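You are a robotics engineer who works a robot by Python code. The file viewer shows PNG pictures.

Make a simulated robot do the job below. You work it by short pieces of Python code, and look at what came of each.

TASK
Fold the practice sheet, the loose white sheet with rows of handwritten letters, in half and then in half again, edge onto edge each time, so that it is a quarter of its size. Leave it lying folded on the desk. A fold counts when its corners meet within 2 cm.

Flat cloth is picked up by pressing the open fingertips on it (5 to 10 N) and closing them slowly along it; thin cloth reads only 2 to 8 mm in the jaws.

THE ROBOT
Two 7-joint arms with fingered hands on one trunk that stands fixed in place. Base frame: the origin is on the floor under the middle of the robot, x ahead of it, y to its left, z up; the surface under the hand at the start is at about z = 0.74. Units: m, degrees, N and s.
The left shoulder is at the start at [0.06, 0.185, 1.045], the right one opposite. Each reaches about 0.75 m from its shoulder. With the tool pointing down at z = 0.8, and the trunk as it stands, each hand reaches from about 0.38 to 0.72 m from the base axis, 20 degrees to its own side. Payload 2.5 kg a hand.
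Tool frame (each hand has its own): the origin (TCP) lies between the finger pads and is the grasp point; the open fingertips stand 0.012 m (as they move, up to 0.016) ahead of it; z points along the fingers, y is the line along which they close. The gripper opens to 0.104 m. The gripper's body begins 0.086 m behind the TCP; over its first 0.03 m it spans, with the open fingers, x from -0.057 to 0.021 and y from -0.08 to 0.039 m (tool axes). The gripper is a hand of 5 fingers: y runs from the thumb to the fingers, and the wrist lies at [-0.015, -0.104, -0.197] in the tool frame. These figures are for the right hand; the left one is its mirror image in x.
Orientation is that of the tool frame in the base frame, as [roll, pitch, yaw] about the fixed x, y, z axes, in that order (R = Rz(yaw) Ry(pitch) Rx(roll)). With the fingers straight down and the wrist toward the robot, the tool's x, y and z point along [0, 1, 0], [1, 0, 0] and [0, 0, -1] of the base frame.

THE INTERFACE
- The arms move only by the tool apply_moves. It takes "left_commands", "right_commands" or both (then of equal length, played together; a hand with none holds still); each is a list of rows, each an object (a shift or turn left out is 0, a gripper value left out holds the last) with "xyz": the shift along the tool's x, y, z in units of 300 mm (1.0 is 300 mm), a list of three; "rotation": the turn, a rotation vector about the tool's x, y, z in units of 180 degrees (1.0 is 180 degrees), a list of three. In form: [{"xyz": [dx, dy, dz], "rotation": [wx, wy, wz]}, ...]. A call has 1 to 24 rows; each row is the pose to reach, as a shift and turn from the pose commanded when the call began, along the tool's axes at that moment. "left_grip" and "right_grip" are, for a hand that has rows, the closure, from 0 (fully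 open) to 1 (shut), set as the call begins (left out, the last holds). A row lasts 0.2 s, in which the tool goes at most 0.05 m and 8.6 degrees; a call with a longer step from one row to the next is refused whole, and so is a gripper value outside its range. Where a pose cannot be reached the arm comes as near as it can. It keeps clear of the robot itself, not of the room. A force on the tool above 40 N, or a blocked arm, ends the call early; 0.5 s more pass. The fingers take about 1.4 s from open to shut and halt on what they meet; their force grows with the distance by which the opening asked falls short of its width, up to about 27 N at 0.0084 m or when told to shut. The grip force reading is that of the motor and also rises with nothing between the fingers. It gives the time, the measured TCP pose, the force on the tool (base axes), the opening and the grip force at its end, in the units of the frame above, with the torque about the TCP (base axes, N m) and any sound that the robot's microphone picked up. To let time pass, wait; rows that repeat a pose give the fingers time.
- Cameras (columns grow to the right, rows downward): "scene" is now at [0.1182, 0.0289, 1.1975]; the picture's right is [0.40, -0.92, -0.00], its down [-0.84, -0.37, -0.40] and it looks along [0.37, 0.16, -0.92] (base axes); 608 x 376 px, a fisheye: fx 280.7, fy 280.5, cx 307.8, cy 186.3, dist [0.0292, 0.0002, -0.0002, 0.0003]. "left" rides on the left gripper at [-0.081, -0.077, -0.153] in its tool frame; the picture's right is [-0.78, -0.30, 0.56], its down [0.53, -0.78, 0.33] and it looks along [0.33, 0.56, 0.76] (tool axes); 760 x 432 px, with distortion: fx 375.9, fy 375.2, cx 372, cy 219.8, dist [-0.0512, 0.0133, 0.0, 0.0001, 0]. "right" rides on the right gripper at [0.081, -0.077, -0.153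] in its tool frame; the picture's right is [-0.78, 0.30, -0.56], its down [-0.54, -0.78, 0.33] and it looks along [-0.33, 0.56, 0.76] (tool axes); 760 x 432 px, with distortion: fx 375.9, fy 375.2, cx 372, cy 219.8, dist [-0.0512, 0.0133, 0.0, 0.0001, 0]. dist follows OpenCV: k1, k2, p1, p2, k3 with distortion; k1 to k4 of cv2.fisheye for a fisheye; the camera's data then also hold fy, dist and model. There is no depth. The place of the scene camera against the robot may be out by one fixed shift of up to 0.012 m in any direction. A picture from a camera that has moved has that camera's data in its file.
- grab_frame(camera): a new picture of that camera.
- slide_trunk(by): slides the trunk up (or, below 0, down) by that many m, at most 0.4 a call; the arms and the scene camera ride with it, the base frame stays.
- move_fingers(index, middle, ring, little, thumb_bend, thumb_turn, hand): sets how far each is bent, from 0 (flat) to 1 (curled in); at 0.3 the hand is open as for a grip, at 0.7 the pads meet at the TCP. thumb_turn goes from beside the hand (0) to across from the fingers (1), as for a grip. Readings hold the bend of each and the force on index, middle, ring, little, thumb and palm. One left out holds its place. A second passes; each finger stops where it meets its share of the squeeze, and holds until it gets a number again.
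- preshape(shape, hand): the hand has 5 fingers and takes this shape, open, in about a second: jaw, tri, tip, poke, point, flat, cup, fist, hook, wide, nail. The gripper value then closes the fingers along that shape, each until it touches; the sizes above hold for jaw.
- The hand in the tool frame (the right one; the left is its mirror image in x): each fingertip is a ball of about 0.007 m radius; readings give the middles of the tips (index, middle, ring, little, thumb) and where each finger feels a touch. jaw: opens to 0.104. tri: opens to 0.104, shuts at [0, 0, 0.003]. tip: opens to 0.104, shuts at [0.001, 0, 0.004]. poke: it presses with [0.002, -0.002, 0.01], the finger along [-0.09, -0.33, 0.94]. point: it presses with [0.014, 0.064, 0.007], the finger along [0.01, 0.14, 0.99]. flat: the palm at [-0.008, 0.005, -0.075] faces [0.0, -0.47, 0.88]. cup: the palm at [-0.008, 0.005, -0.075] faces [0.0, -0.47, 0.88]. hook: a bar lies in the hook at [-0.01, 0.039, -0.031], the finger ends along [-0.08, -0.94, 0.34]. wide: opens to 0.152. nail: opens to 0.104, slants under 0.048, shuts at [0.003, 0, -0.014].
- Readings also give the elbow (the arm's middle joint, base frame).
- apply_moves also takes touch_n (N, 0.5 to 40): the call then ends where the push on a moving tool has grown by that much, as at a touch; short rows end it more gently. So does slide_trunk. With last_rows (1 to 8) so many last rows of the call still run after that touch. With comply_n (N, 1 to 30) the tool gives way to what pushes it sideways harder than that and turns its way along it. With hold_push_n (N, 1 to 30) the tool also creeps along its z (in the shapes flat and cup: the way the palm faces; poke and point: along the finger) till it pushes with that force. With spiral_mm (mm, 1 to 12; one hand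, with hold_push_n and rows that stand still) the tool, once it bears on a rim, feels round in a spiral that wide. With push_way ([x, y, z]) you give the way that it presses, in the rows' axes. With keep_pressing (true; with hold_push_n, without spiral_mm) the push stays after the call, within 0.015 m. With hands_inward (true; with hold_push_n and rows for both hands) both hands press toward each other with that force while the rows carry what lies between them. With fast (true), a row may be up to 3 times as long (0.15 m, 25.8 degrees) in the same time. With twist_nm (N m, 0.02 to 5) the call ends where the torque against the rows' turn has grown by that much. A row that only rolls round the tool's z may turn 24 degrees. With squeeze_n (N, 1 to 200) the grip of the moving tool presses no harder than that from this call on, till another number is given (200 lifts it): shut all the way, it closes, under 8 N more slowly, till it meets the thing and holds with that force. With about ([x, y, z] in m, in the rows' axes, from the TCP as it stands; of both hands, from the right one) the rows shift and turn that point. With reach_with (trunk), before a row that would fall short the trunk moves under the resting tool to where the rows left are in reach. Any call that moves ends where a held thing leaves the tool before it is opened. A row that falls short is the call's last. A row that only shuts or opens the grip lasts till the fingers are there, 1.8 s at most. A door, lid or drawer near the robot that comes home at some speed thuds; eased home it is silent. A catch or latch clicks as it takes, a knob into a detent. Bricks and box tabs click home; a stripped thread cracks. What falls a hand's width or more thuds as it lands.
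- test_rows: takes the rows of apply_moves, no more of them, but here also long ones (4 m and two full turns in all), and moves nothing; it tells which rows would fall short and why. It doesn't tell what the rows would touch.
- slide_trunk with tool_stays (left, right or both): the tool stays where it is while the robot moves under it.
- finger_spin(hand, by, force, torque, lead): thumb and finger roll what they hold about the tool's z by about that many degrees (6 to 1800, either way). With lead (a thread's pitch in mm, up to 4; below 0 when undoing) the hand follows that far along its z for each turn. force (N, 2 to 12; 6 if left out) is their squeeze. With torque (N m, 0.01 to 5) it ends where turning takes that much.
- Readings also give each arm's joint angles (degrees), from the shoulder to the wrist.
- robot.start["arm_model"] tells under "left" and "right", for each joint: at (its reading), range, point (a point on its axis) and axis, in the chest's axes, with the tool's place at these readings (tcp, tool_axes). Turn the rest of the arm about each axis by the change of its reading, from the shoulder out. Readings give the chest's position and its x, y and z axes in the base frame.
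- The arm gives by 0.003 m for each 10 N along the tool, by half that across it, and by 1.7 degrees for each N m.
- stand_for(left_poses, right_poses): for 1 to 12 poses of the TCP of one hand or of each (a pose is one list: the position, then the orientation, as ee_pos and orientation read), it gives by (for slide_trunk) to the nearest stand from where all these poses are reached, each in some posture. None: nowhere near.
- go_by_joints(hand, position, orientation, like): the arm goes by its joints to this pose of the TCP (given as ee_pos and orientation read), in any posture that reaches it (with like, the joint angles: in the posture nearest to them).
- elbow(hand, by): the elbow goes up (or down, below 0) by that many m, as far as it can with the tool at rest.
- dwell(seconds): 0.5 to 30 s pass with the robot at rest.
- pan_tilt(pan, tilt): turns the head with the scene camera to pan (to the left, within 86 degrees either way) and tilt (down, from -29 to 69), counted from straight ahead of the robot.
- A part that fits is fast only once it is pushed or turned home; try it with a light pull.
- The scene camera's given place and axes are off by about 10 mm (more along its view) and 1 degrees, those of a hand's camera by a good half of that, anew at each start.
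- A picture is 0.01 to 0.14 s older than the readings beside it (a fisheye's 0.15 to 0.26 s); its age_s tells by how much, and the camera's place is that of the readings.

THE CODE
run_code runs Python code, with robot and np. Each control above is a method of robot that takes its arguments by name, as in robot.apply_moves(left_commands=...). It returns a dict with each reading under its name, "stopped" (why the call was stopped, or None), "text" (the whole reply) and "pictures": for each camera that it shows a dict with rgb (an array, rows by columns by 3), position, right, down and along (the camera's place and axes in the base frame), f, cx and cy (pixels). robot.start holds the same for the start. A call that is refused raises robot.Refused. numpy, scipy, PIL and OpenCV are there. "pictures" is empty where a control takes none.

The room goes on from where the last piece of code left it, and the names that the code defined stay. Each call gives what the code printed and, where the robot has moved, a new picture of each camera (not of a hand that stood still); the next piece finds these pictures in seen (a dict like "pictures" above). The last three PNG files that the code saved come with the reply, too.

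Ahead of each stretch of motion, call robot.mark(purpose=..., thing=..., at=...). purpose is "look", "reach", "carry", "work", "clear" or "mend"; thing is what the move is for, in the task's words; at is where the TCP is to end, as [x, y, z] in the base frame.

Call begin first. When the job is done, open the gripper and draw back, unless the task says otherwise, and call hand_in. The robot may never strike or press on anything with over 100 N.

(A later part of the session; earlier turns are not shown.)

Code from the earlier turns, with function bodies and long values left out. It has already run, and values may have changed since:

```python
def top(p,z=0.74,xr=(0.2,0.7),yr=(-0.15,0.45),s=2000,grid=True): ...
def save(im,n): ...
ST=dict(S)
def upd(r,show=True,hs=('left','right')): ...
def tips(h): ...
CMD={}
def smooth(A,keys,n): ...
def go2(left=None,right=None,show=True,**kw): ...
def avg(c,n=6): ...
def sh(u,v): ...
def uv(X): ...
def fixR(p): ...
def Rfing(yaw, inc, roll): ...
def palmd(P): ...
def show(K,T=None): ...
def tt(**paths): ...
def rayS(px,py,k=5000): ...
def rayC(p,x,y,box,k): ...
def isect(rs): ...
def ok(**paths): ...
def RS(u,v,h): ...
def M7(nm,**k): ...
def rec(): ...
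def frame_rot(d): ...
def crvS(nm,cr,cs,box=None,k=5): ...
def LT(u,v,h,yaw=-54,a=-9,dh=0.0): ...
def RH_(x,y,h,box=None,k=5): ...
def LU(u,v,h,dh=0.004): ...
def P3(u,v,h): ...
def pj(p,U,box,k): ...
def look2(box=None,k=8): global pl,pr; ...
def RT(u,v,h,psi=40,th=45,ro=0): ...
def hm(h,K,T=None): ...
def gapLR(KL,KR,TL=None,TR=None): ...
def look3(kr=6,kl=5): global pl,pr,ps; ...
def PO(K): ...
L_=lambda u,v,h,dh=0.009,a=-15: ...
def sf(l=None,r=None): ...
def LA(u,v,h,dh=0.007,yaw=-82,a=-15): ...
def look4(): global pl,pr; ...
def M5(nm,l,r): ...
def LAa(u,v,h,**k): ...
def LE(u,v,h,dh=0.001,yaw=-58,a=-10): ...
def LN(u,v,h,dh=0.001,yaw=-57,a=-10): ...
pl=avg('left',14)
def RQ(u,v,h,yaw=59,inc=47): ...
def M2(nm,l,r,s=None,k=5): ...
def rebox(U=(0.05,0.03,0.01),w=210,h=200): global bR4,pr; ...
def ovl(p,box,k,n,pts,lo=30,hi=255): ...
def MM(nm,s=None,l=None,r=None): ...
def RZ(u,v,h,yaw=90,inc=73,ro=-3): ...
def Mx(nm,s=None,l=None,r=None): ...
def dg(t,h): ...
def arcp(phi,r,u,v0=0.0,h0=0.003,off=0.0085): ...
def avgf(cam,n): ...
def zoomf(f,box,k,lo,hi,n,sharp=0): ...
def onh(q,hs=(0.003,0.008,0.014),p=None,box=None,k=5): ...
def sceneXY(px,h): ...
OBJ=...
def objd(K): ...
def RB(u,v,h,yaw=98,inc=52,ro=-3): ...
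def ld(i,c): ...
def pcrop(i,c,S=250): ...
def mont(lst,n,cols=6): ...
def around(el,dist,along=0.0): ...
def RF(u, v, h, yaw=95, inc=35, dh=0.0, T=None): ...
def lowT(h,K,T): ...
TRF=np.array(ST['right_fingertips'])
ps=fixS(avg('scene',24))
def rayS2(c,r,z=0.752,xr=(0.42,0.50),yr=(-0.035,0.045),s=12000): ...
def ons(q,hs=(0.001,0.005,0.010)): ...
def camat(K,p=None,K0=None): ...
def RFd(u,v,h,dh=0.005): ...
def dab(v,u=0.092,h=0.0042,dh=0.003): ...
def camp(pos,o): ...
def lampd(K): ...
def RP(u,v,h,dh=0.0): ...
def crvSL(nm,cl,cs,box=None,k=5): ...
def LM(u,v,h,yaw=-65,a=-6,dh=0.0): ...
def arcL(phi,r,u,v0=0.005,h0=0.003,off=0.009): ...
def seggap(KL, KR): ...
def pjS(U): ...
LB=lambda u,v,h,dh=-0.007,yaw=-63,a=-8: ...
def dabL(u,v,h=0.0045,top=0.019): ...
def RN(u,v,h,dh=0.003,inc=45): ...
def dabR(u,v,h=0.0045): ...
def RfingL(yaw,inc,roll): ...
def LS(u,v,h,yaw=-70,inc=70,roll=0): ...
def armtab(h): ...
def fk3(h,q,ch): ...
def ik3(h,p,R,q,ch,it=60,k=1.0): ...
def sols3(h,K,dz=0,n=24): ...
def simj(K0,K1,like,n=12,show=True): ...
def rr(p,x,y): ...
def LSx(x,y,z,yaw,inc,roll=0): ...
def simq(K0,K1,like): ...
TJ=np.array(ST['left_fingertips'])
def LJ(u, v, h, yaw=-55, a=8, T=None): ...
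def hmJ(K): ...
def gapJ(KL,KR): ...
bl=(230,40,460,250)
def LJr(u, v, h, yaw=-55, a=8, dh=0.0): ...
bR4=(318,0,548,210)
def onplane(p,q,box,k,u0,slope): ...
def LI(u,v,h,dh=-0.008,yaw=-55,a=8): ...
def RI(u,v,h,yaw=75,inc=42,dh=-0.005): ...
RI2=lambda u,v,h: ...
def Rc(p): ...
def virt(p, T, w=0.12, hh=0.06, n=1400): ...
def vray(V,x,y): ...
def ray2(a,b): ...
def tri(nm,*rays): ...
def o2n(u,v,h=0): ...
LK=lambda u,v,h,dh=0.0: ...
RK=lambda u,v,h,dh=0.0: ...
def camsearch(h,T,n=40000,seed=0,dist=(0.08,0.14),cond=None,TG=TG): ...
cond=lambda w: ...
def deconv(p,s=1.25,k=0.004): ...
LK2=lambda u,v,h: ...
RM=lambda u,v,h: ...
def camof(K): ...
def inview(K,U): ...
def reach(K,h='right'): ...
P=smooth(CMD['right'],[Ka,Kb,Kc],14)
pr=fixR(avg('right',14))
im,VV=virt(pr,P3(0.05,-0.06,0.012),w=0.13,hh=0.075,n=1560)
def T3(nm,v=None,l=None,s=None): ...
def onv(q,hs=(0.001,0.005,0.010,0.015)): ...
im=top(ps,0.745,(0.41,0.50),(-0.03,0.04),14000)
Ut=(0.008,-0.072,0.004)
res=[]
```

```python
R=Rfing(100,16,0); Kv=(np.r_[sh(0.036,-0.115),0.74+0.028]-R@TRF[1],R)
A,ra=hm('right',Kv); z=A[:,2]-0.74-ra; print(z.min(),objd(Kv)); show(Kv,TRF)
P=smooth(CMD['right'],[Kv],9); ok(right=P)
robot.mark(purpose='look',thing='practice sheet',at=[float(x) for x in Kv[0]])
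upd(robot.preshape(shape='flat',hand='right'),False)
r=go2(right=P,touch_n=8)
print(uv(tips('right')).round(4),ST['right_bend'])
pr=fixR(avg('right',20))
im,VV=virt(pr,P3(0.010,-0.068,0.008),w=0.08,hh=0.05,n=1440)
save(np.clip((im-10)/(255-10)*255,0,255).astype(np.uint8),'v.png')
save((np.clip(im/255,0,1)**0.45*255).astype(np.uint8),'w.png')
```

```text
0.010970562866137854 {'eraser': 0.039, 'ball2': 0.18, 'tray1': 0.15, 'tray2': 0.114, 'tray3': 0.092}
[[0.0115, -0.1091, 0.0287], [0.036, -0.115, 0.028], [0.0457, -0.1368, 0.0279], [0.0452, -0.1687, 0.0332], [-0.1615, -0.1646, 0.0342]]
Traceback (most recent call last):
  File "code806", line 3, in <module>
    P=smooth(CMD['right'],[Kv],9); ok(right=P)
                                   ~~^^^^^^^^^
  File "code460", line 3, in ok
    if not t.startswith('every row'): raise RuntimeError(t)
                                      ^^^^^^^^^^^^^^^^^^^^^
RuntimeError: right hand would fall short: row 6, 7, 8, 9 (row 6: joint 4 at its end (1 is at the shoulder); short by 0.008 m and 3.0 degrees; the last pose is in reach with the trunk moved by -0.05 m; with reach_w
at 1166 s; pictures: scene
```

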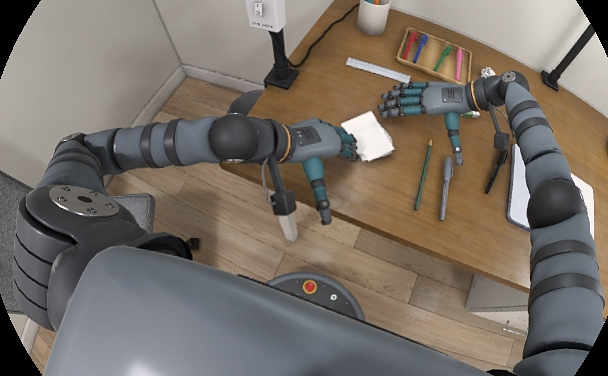

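```python
for yaw in (94,90,86,82):
    R=Rfing(yaw,16,0); Kv=(np.r_[sh(0.034,-0.112),0.74+0.027]-R@TRF[1],R)
    P=smooth(CMD['right'],[Kv],9); t=tt(right=P); print(yaw,t[:60])
    if t.startswith('every'): break
A,ra=hm('right',Kv); z=A[:,2]-0.74-ra; print(z.min(),objd(Kv),camof(Kv)); ok(right=P)
robot.mark(purpose='look',thing='practice sheet',at=[float(x) for x in Kv[0]])
upd(robot.preshape(shape='flat',hand='right'),False)
r=go2(right=P,touch_n=8)
print(uv(tips('right')).round(4),ST['right_bend'])
pr=fixR(avg('right',20))
im,VV=virt(pr,P3(0.010,-0.068,0.008),w=0.08,hh=0.05,n=1440)
save(np.clip((im-10)/(255-10)*255,0,255).astype(np.uint8),'v.png')
save((np.clip(im/255,0,1)**0.45*255).astype(np.uint8),'w.png')
```

```text
94 every row is in reach
0.009970562866137853 {'eraser': 0.053, 'ball2': 0.201, 'tray1': 0.158, 'tray2': 0.122, 'tray3': 0.109} [-0.1894 -0.197   0.0804]
stopped: None t 1171.3 chest [0.0033, -0.0008, 1.0529]
right [0.5, -0.1004, 0.7096] [157.9, 0.8, -175.5] F [1.1, -0.9, -0.4] w 0.0963 g 0.0 ff [0.0, 0.0, 0.1, 0.1, 0.0, 0.0] q [55.9, 23.9, -52.7, 35.8, -65.1, 81.8, 78.5]
[[ 0.0102 -0.1028  0.0283]
 [ 0.0352 -0.1116  0.0274]
 [ 0.0425 -0.1343  0.028 ]
 [ 0.0405 -0.1672  0.0326]
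 [-0.0413 -0.1136  0.0343]] [0.0, 0.0, 0.0, 0.01, 0.7, 0.0]
at 1171 s; pictures: scene, right, v.png, w.png
```

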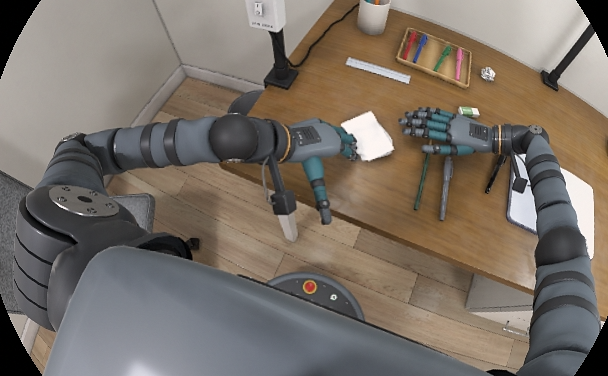

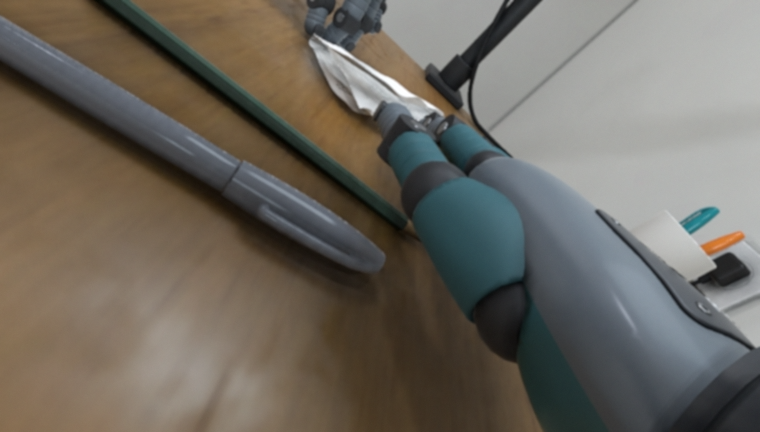

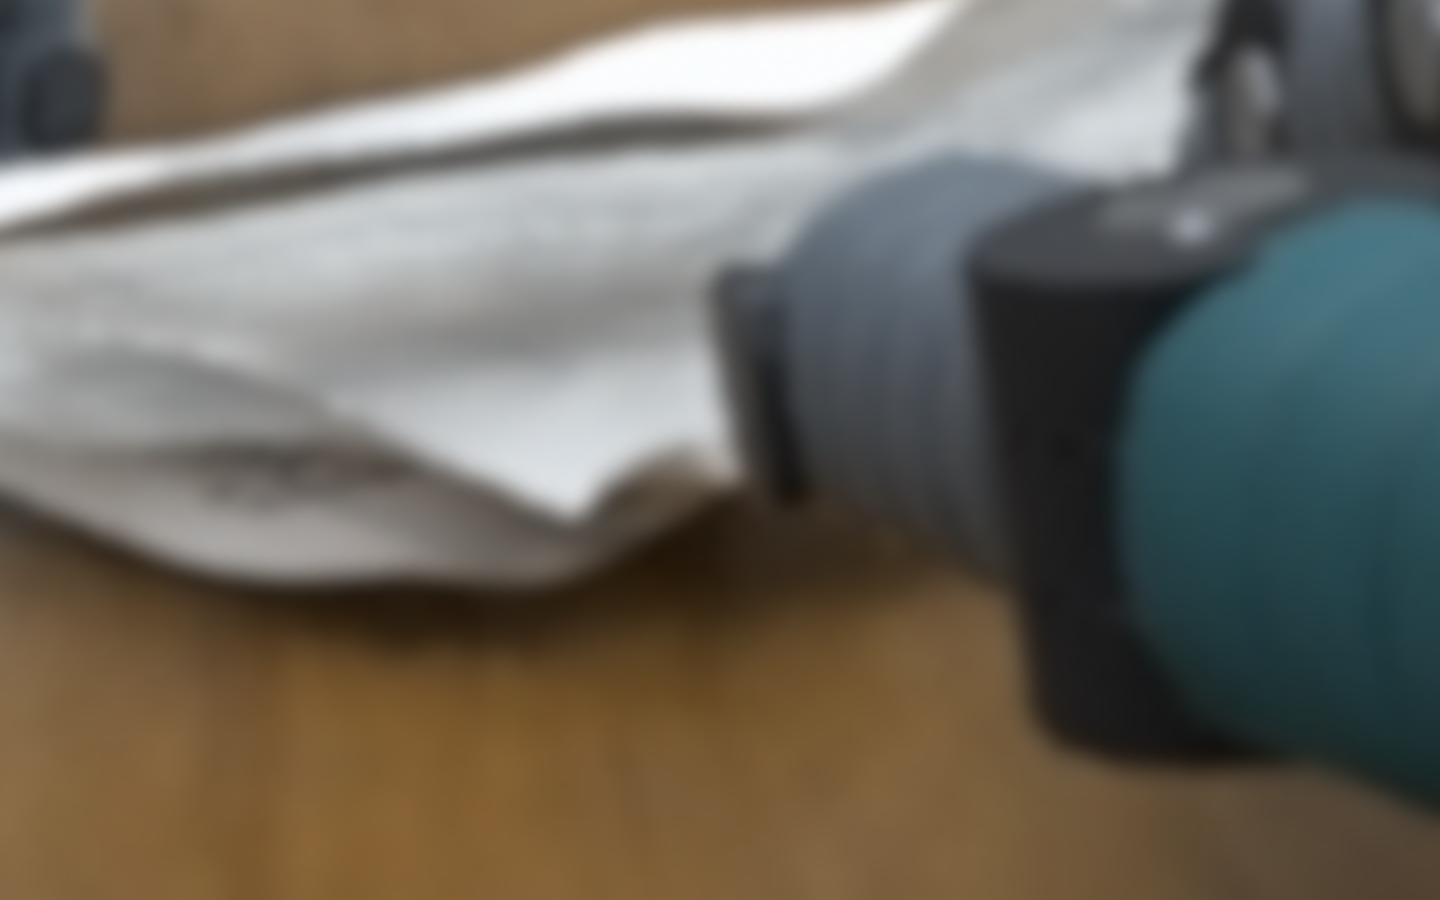

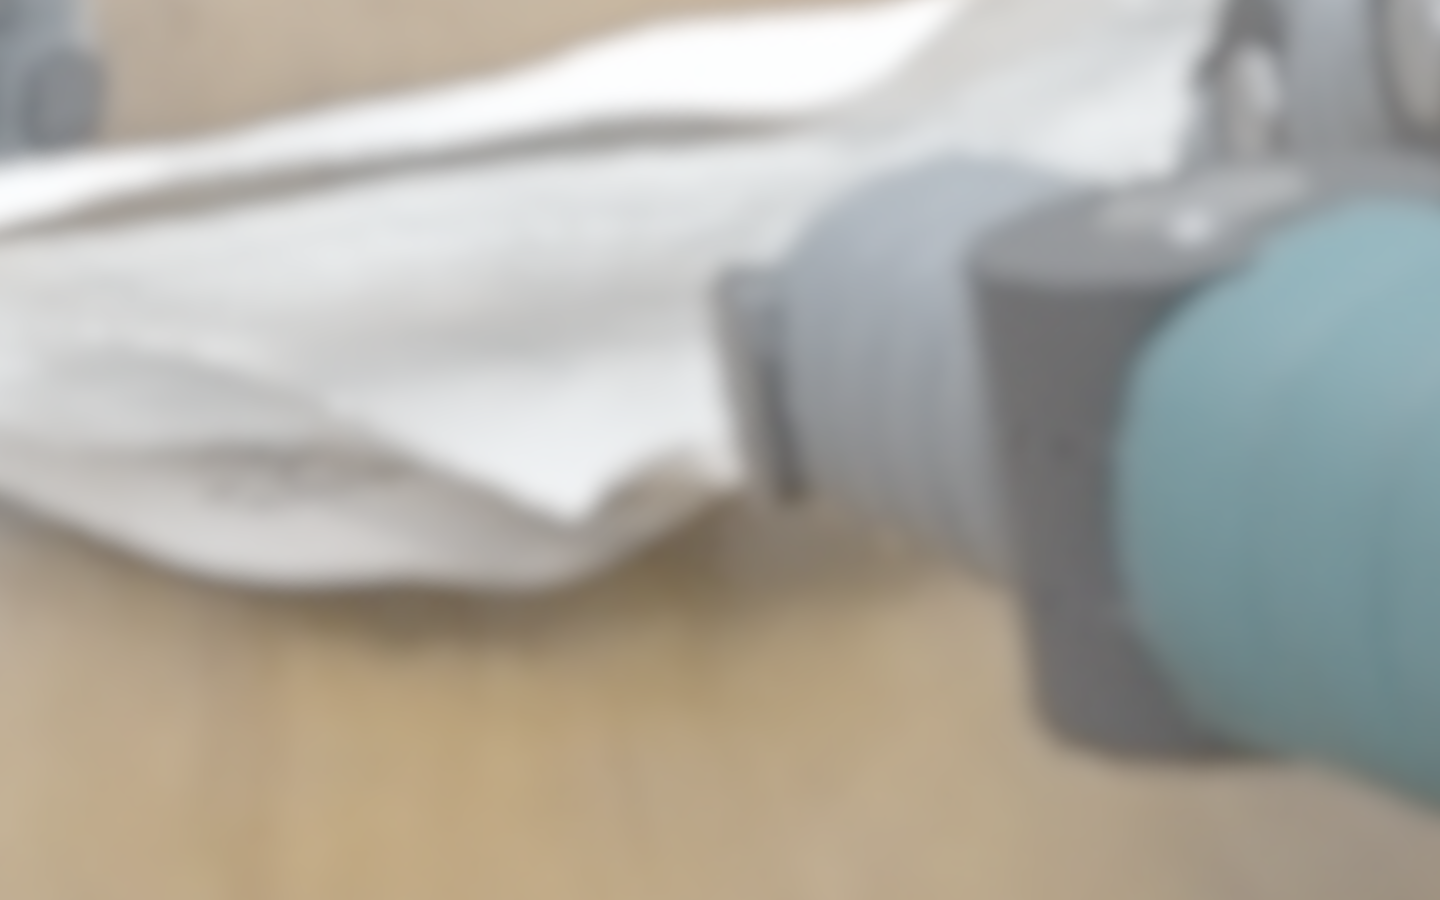

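```python
upd(robot.move_fingers(thumb_bend=0.0,hand='right'),False)
print(uv(tips('right')).round(4),ST['right_bend'])
pr=fixR(avg('right',24))
im,VV=virt(pr,P3(0.005,-0.066,0.008),w=0.09,hh=0.045,n=1440)
save(np.clip((im-10)/(255-10)*255,0,255).astype(np.uint8),'v.png')
im2,_=virt(deconv(pr),P3(0.005,-0.066,0.008),w=0.09,hh=0.045,n=1440)
save((np.clip(im2/255,0,1)**0.7*255).astype(np.uint8),'w.png')
for U in [(-0.013,-0.061,0.005),(-0.005,-0.067,0.006),(0.014,-0.077,0.005),(0.002,-0.066,0.005),(0.013,-0.065,0.001)]:
    o,T,rt,up,xs,ys=VV; d=P3(*U)-o; a=(T-o); d=d*(a@a)/(d@a); q=o+d-T; print(U,round(720+q@rt*16000),round(360-q@up*16000))
```

```text
[[ 0.0095 -0.1022  0.0262]
 [ 0.0346 -0.1109  0.0253]
 [ 0.0419 -0.1336  0.0258]
 [ 0.0399 -0.1666  0.0304]
 [-0.1378 -0.1167  0.0286]] [0.0, 0.0, 0.0, 0.01, 0.01, 0.07]
(-0.013, -0.061, 0.005) 481 466
(-0.005, -0.067, 0.006) 640 434
(0.014, -0.077, 0.005) 945 400
(0.002, -0.066, 0.005) 693 418
(0.013, -0.065, 0.001) 777 431
at 1173 s; pictures: scene, right, v.png, w.png
```

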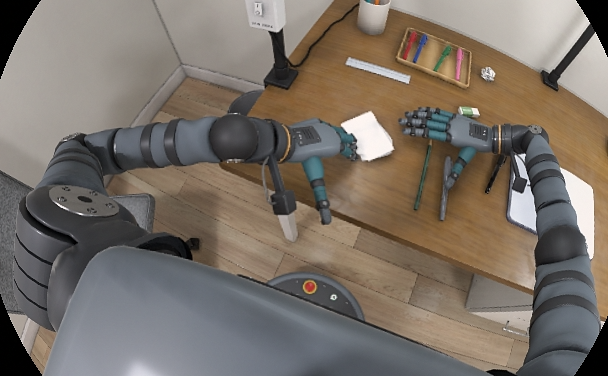

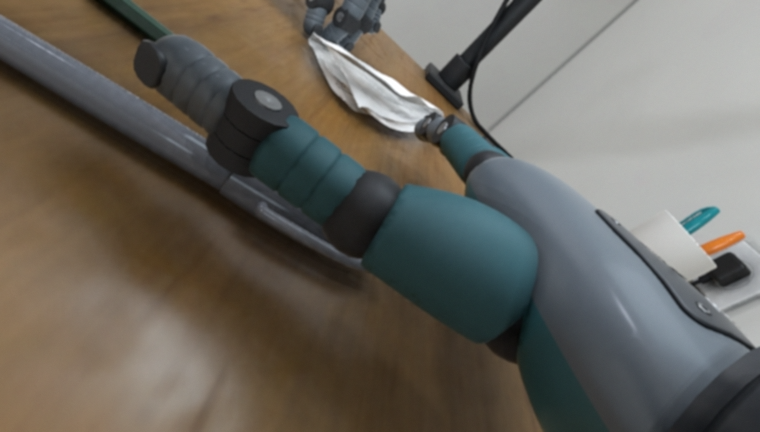

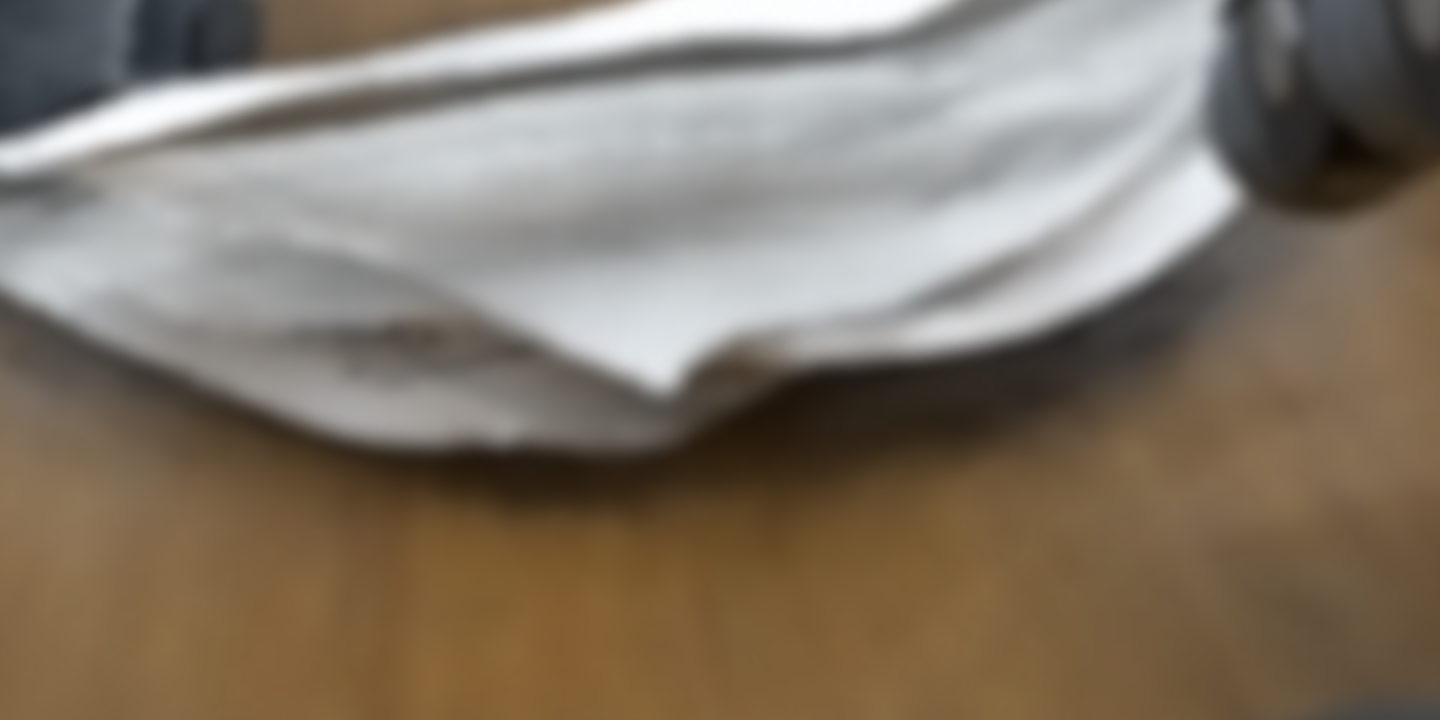

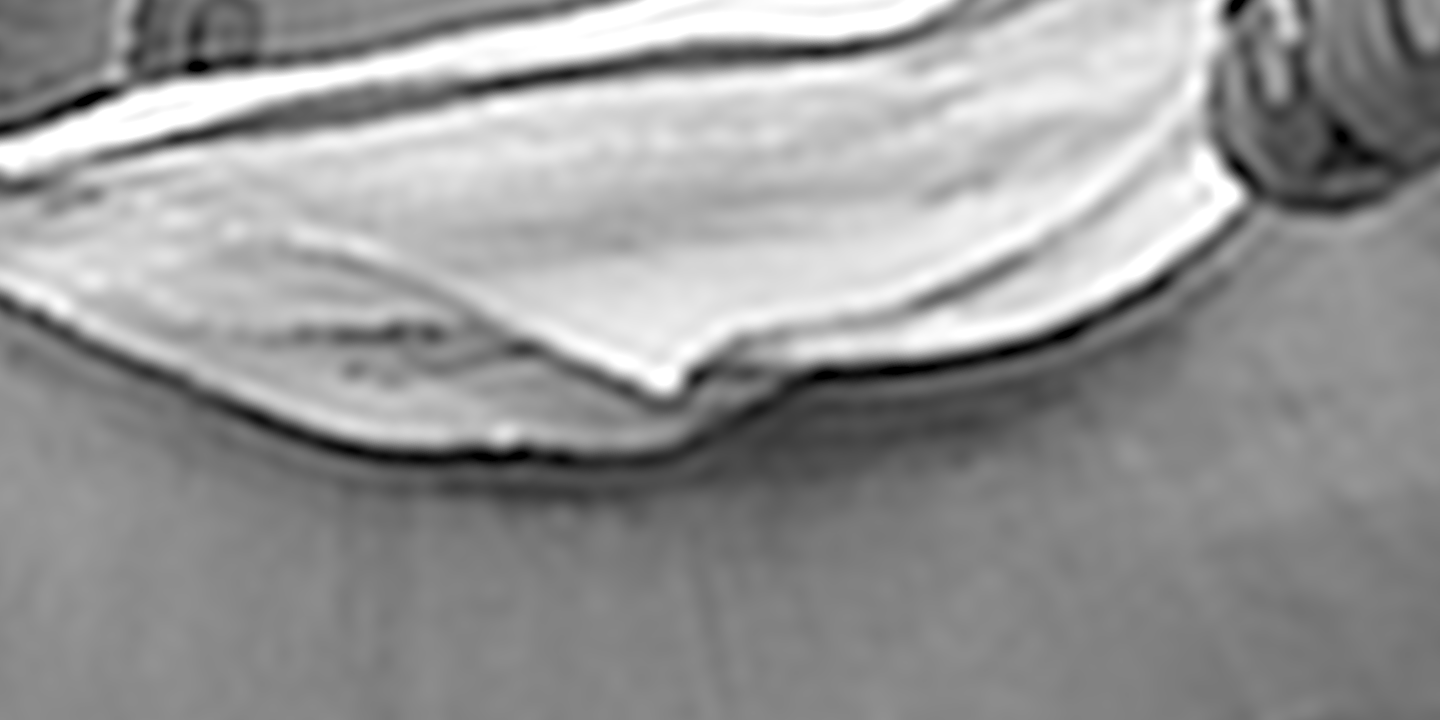

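```python
pr=fixR(avg('right',40))
im,VV=virt(pr,P3(0.006,-0.072,0.006),w=0.05,hh=0.025,n=1400)
a=np.clip((im-10)/(110-10)*255,0,255).astype(np.uint8)
b=im[...,2]/(im[...,0]+1); b=np.clip((b-0.0)/(0.9)*255,0,255).astype(np.uint8)
save(np.vstack([a,np.repeat(b[...,None],3,2)]),'v.png')
```

```text
at 1173 s; pictures: v.png
```

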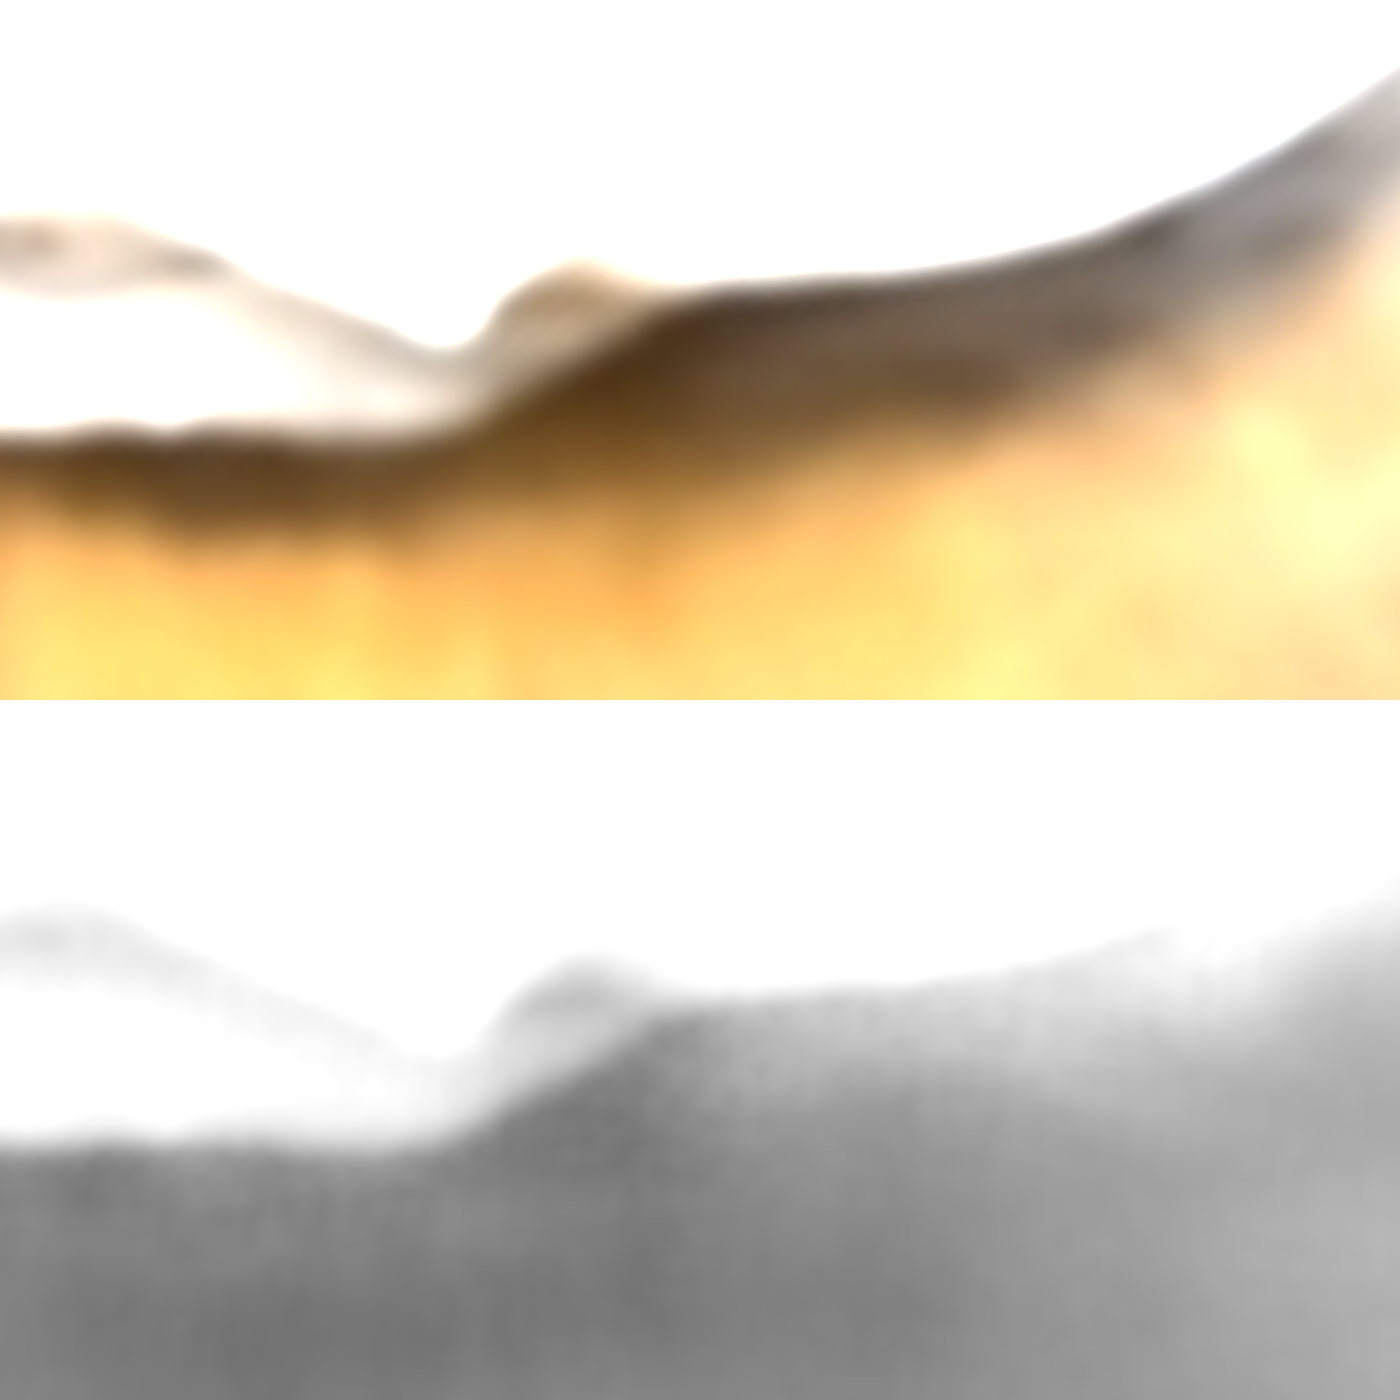

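```python
def LIx(u,v,h,yaw=-55,dh=-0.008,a=8):
    K=LJr(u,v,h,yaw,a,dh); return (np.r_[sh(u,v),0.74+h]-K[1]@TJ[0],K[1])
for yl in (-45,-55,-65):
    KL=LIx(0.028,-0.075,0.006,yl); show(KL,TJ); print(yl,reach(KL,'left'))
    for yr,inc in ((40,35),(50,35),(60,35),(50,42)):
        R=Rfing(yr,inc,8); KR=(np.r_[sh(-0.012,-0.057),0.748]-R@TRF[1],R)
        A,ra=hm('right',KR); z=A[:,2]-0.74-ra; over=(A[:,1]<-0.07)&(A[:,0]>0.28)
        print('  ',yr,inc,reach(KR) if yl==-45 else '',gapJ(KL,KR),'zmin',z[over].min().round(3),uv(KR[0]+KR[1]@np.array(ST['right_fingertips'][4])).round(3))
```

```text
[[0.028, -0.075, 0.006], [0.0444, -0.081, 0.0088], [0.0597, -0.0826, 0.014], [0.078, -0.0779, 0.0355], [-0.0695, 0.0474, 0.0654]]
-45 ok
   40 35 ok 0.0251 zmin 0.015 [[-0.099  0.08   0.066]]
   50 35 ok 0.0251 zmin 0.015 [[-0.121  0.063  0.066]]
   60 35 ok 0.0251 zmin 0.015 [[-0.14   0.042  0.066]]
   50 42 ok 0.0251 zmin 0.021 [[-0.113  0.063  0.079]]
[[0.028, -0.075, 0.006], [0.0431, -0.0838, 0.0088], [0.0579, -0.088, 0.014], [0.0768, -0.0866, 0.0355], [-0.0467, 0.0625, 0.0654]]
-55 ok
   40 35  0.0252 zmin 0.015 [[-0.099  0.08   0.066]]
   50 35  0.0252 zmin 0.015 [[-0.121  0.063  0.066]]
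   60 35  0.0252 zmin 0.015 [[-0.14   0.042  0.066]]
   50 42  0.0252 zmin 0.021 [[-0.113  0.063  0.079]]
[[0.028, -0.075, 0.006], [0.0413, -0.0863, 0.0088], [0.0552, -0.093, 0.014], [0.074, -0.0948, 0.0355], [-0.0217, 0.0734, 0.0654]]
-65 ok
   40 35  0.0253 zmin 0.015 [[-0.099  0.08   0.066]]
   50 35  0.0253 zmin 0.015 [[-0.121  0.063  0.066]]
   60 35  0.0253 zmin 0.015 [[-0.14   0.042  0.066]]
   50 42  0.0253 zmin 0.021 [[-0.113  0.063  0.079]]
at 1173 s; pictures: scene
```

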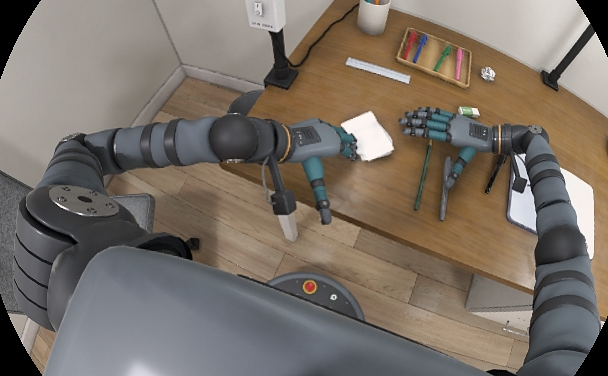

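```python
def RE(u,v,h,yaw=50,inc=35,ro=8):
    R=Rfing(yaw,inc,ro); return (np.r_[sh(u,v),0.74+h]-R@TRF[1],R)
La=LJr(0.026,0.022,0.022,-40,8,-0.003); Lb=LIx(0.016,0.005,0.050,-45,-0.005); Lc=LIx(0.025,-0.060,0.054,-54); Ld=LIx(0.028,-0.079,0.040,-57); Le=LIx(0.028,-0.078,0.022,-57)
PL=smooth(CMD['left'],[La,Lb,Lc,Ld,Le],20)
PR=smooth(CMD['right'],[RE(0.0,-0.105,0.034,78,27,5),RE(-0.036,-0.068,0.022,57,34,8),RE(-0.032,-0.056,0.011)],20)
print(min(gapJ(a,b) for a,b in zip(PL,PR)),min(np.min(palmd(a)) for a in PL))
zz=[]
for K in PR:
    A,ra=hm('right',K); z=A[:,2]-0.74-ra; over=(A[:,1]<-0.07)&(A[:,0]>0.28); zz.append(round(z[over].min(),3))
print(zz); print([np.round(np.ravel(uv(K[0]+K[1]@TJ[0]))*1000).tolist() for K in PL[::2]])
ok(left=PL,right=PR)
robot.mark(purpose='mend',thing='practice sheet',at=[float(x) for x in Le[0]])
r=go2(left=PL,right=PR)
rebox((0.01,-0.05,0.012),220,180); look3()
```

```text
0.0468 0.063
[np.float64(0.023), np.float64(0.024), np.float64(0.026), np.float64(0.028), np.float64(0.029), np.float64(0.031), np.float64(0.032), np.float64(0.032), np.float64(0.033), np.float64(0.033), np.float64(0.03), np.float64(0.03), np.float64(0.029), np.float64(0.027), np.float64(0.025), np.float64(0.022), np.float64(0.021), np.float64(0.018), np.float64(0.015), np.float64(0.012)]
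[[9.0, 23.0, 9.0], [9.0, 27.0, 22.0], [11.0, 22.0, 36.0], [15.0, 8.0, 48.0], [19.0, -10.0, 57.0], [21.0, -30.0, 60.0], [24.0, -49.0, 57.0], [26.0, -67.0, 51.0], [28.0, -79.0, 41.0], [28.0, -79.0, 28.0]]
stopped: None t 1177.2 chest [0.0033, 0.0, 1.0536]
left [0.4488, 0.0551, 0.7591] [172.3, -7.4, 32.7] F [-0.4, -0.7, 0.0] w 0.1546 g 0.1 ff [0.0, 0.0, 0.0, 0.0, 0.0, 0.1] q [45.1, 44.2, -58.6, 111.2, 54.5, -52.9, -2.5]
right [0.3342, -0.0913, 0.7263] [176.4, -6.0, 135.5] F [0.2, 0.1, 1.0] w 0.1682 g 0.1 ff [0.1, 0.0, 0.0, 0.0, 0.0, 0.0] q [-1.7, 32.7, -15.5, 130.4, -133.9, 75.0, 172.7]
(335, 12, 555, 192)
R [[-0.0332, -0.0569, 0.0107]] L [[0.0238, -0.0831, 0.0223], [0.0414, -0.0882, 0.0244]]
at 1177 s; pictures: scene, right, left, r.png, s.png, l.png
```

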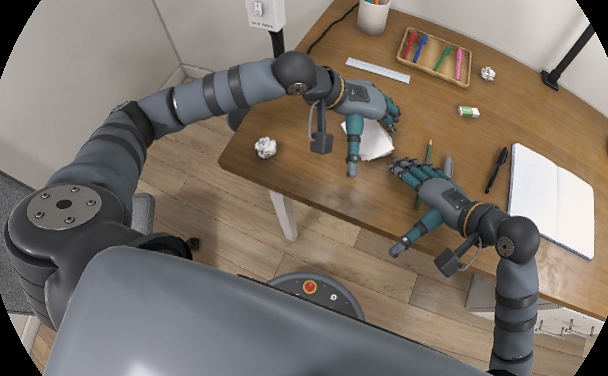

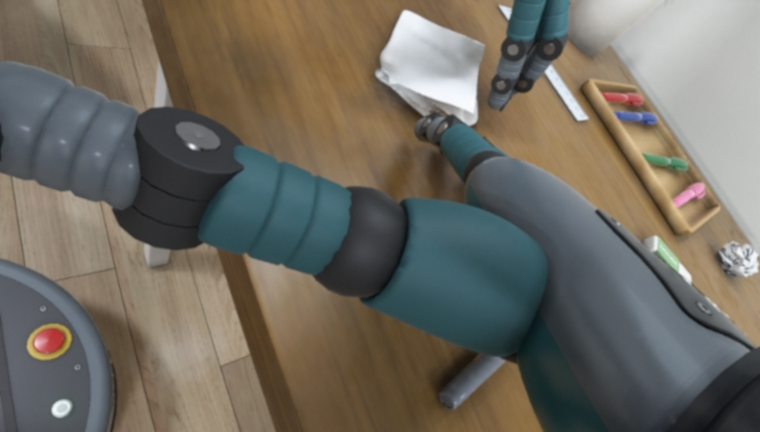

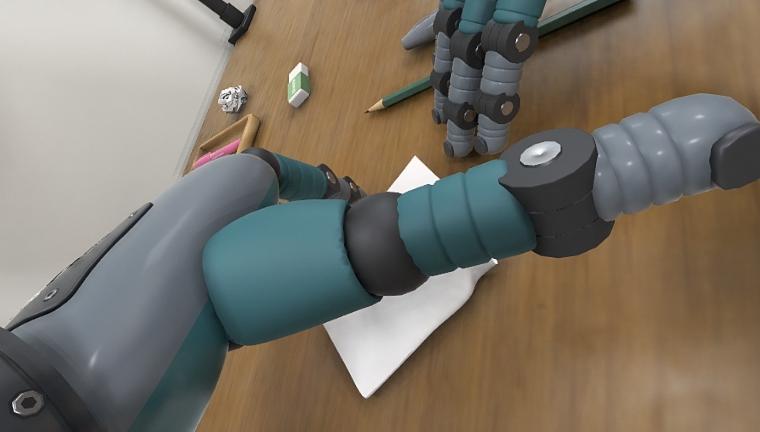

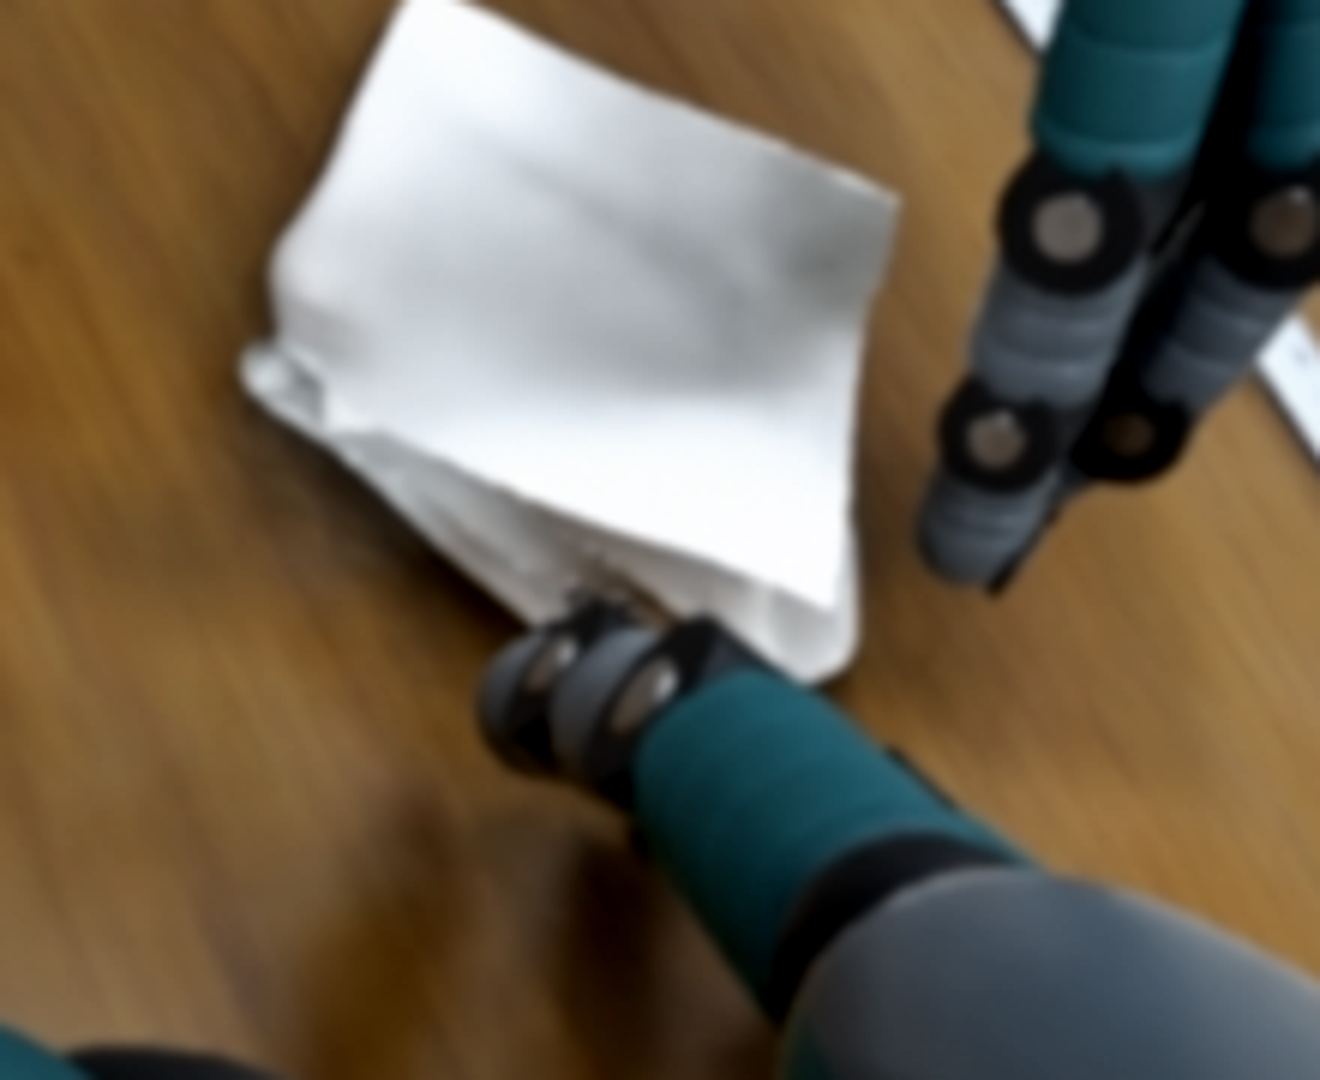

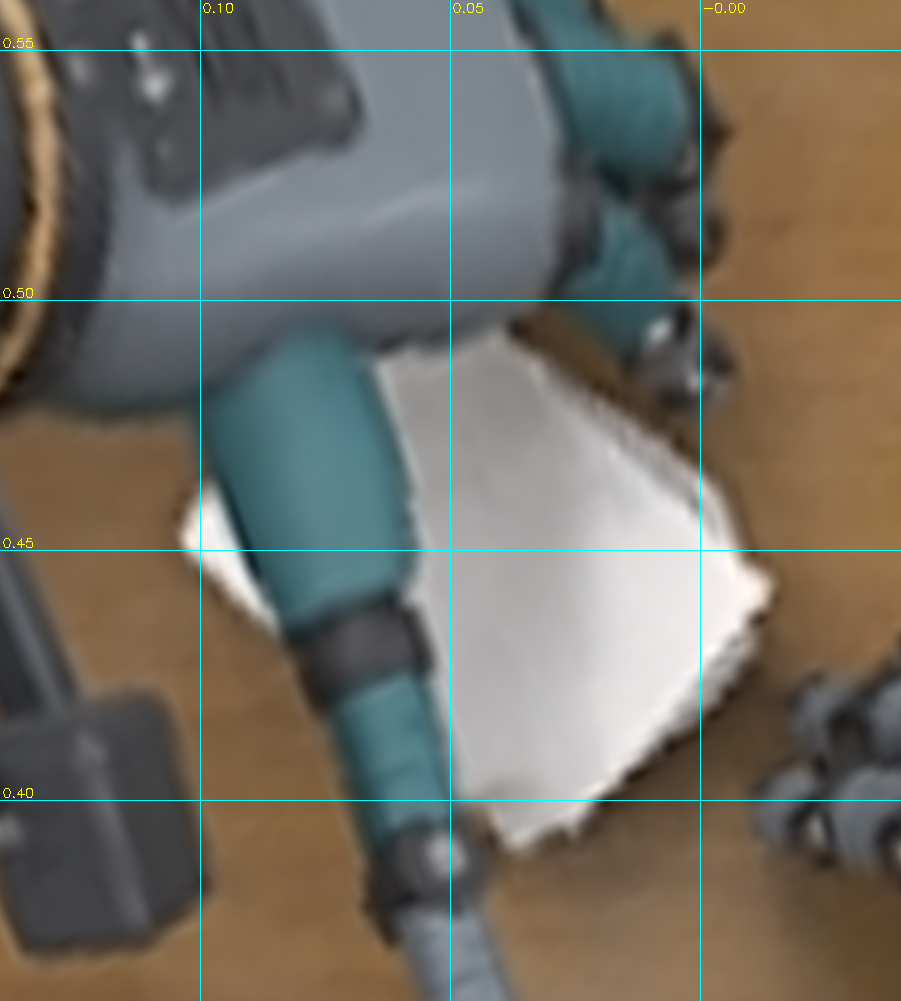

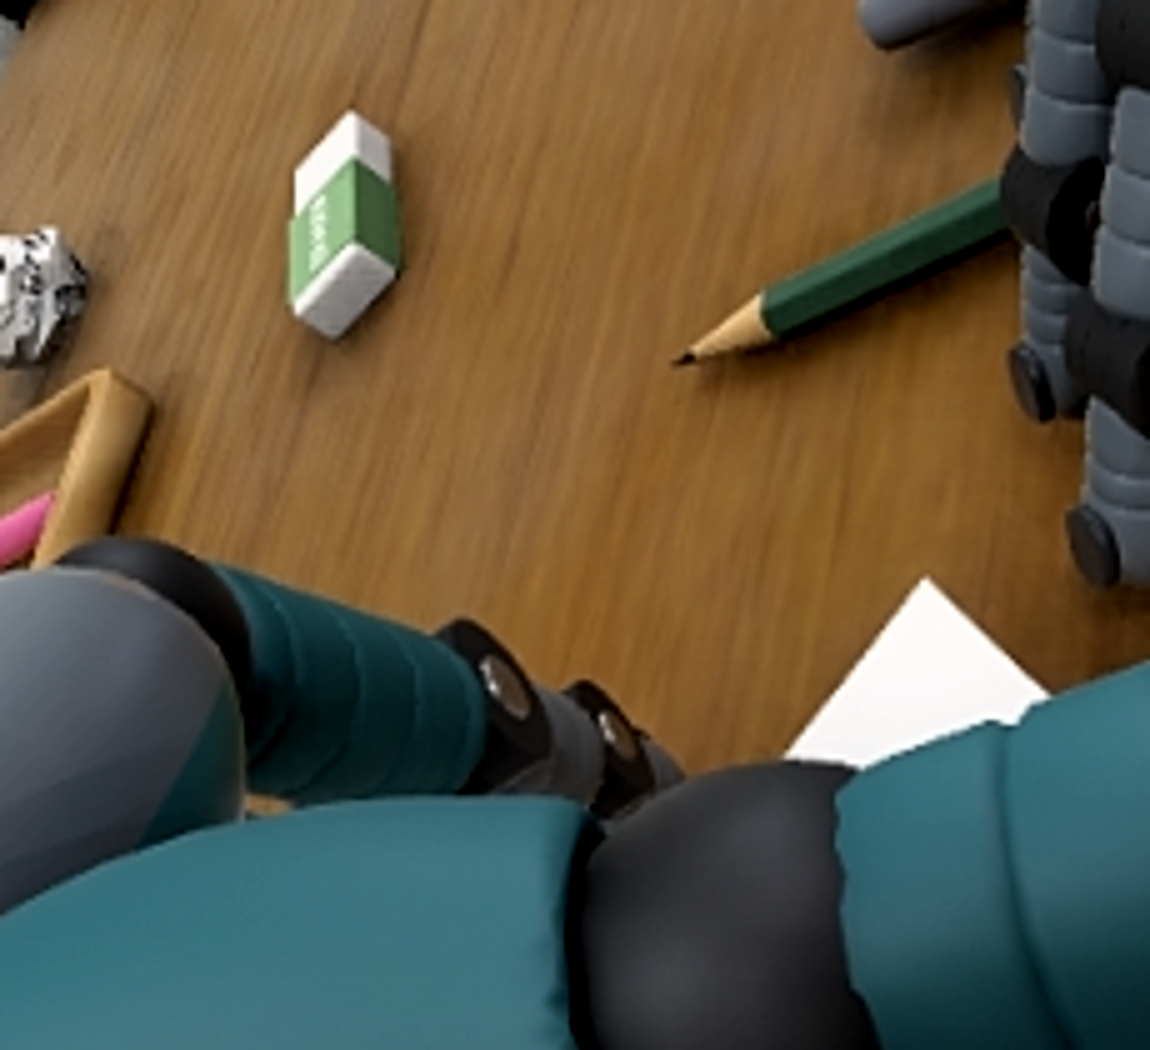

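```python
TJ2=np.array(ST['left_fingertips'])
print('tip now px',pj(pr,np.ravel(uv(tips('left')[0])),bR4,6))
for U in [(0.028,-0.075,0.001),(0.028,-0.075,0.007),(0.028,-0.077,0.003),(0.014,-0.077,0.005),(0.040,-0.077,0.003),(-0.013,-0.061,0.005),(-0.018,-0.052,0.032)]: print(U,pj(pr,U,bR4,6))
k=5/6
for q in [(858,640),(858,590),(852,510),(820,682),(530,620),(430,540)]: print(q,onh((q[0]*k,q[1]*k),hs=(0.002,0.005,0.008)))
im,VV=virt(pr,P3(0.0,-0.04,0.012),w=0.12,hh=0.075,n=1440)
save(np.clip((im-30)/(255-30)*255,0,255).astype(np.uint8),'v.png')
```

```text
tip now px [943. 556.]
(0.028, -0.075, 0.001) [771. 616.]
(0.028, -0.075, 0.007) [803. 585.]
(0.028, -0.077, 0.003) [794. 614.]
(0.014, -0.077, 0.005) [802. 674.]
(0.04, -0.077, 0.003) [796. 557.]
(-0.013, -0.061, 0.005) [687. 752.]
(-0.018, -0.052, 0.032) [789. 578.]
(858, 640) [[33, -89, 2], [28, -86, 5], [23, -83, 8]]
(858, 590) [[44, -88, 2], [38, -86, 5], [33, -83, 8]]
(852, 510) [[61, -87, 2], [55, -85, 5], [49, -82, 8]]
(820, 682) [[20, -82, 2], [15, -80, 5], [10, -77, 8]]
(530, 620) [[-3, -40, 2], [-8, -38, 5], [-12, -37, 8]]
(430, 540) [[0, -26, 2], [-5, -25, 5], [-10, -23, 8]]
at 1177 s; pictures: v.png
```

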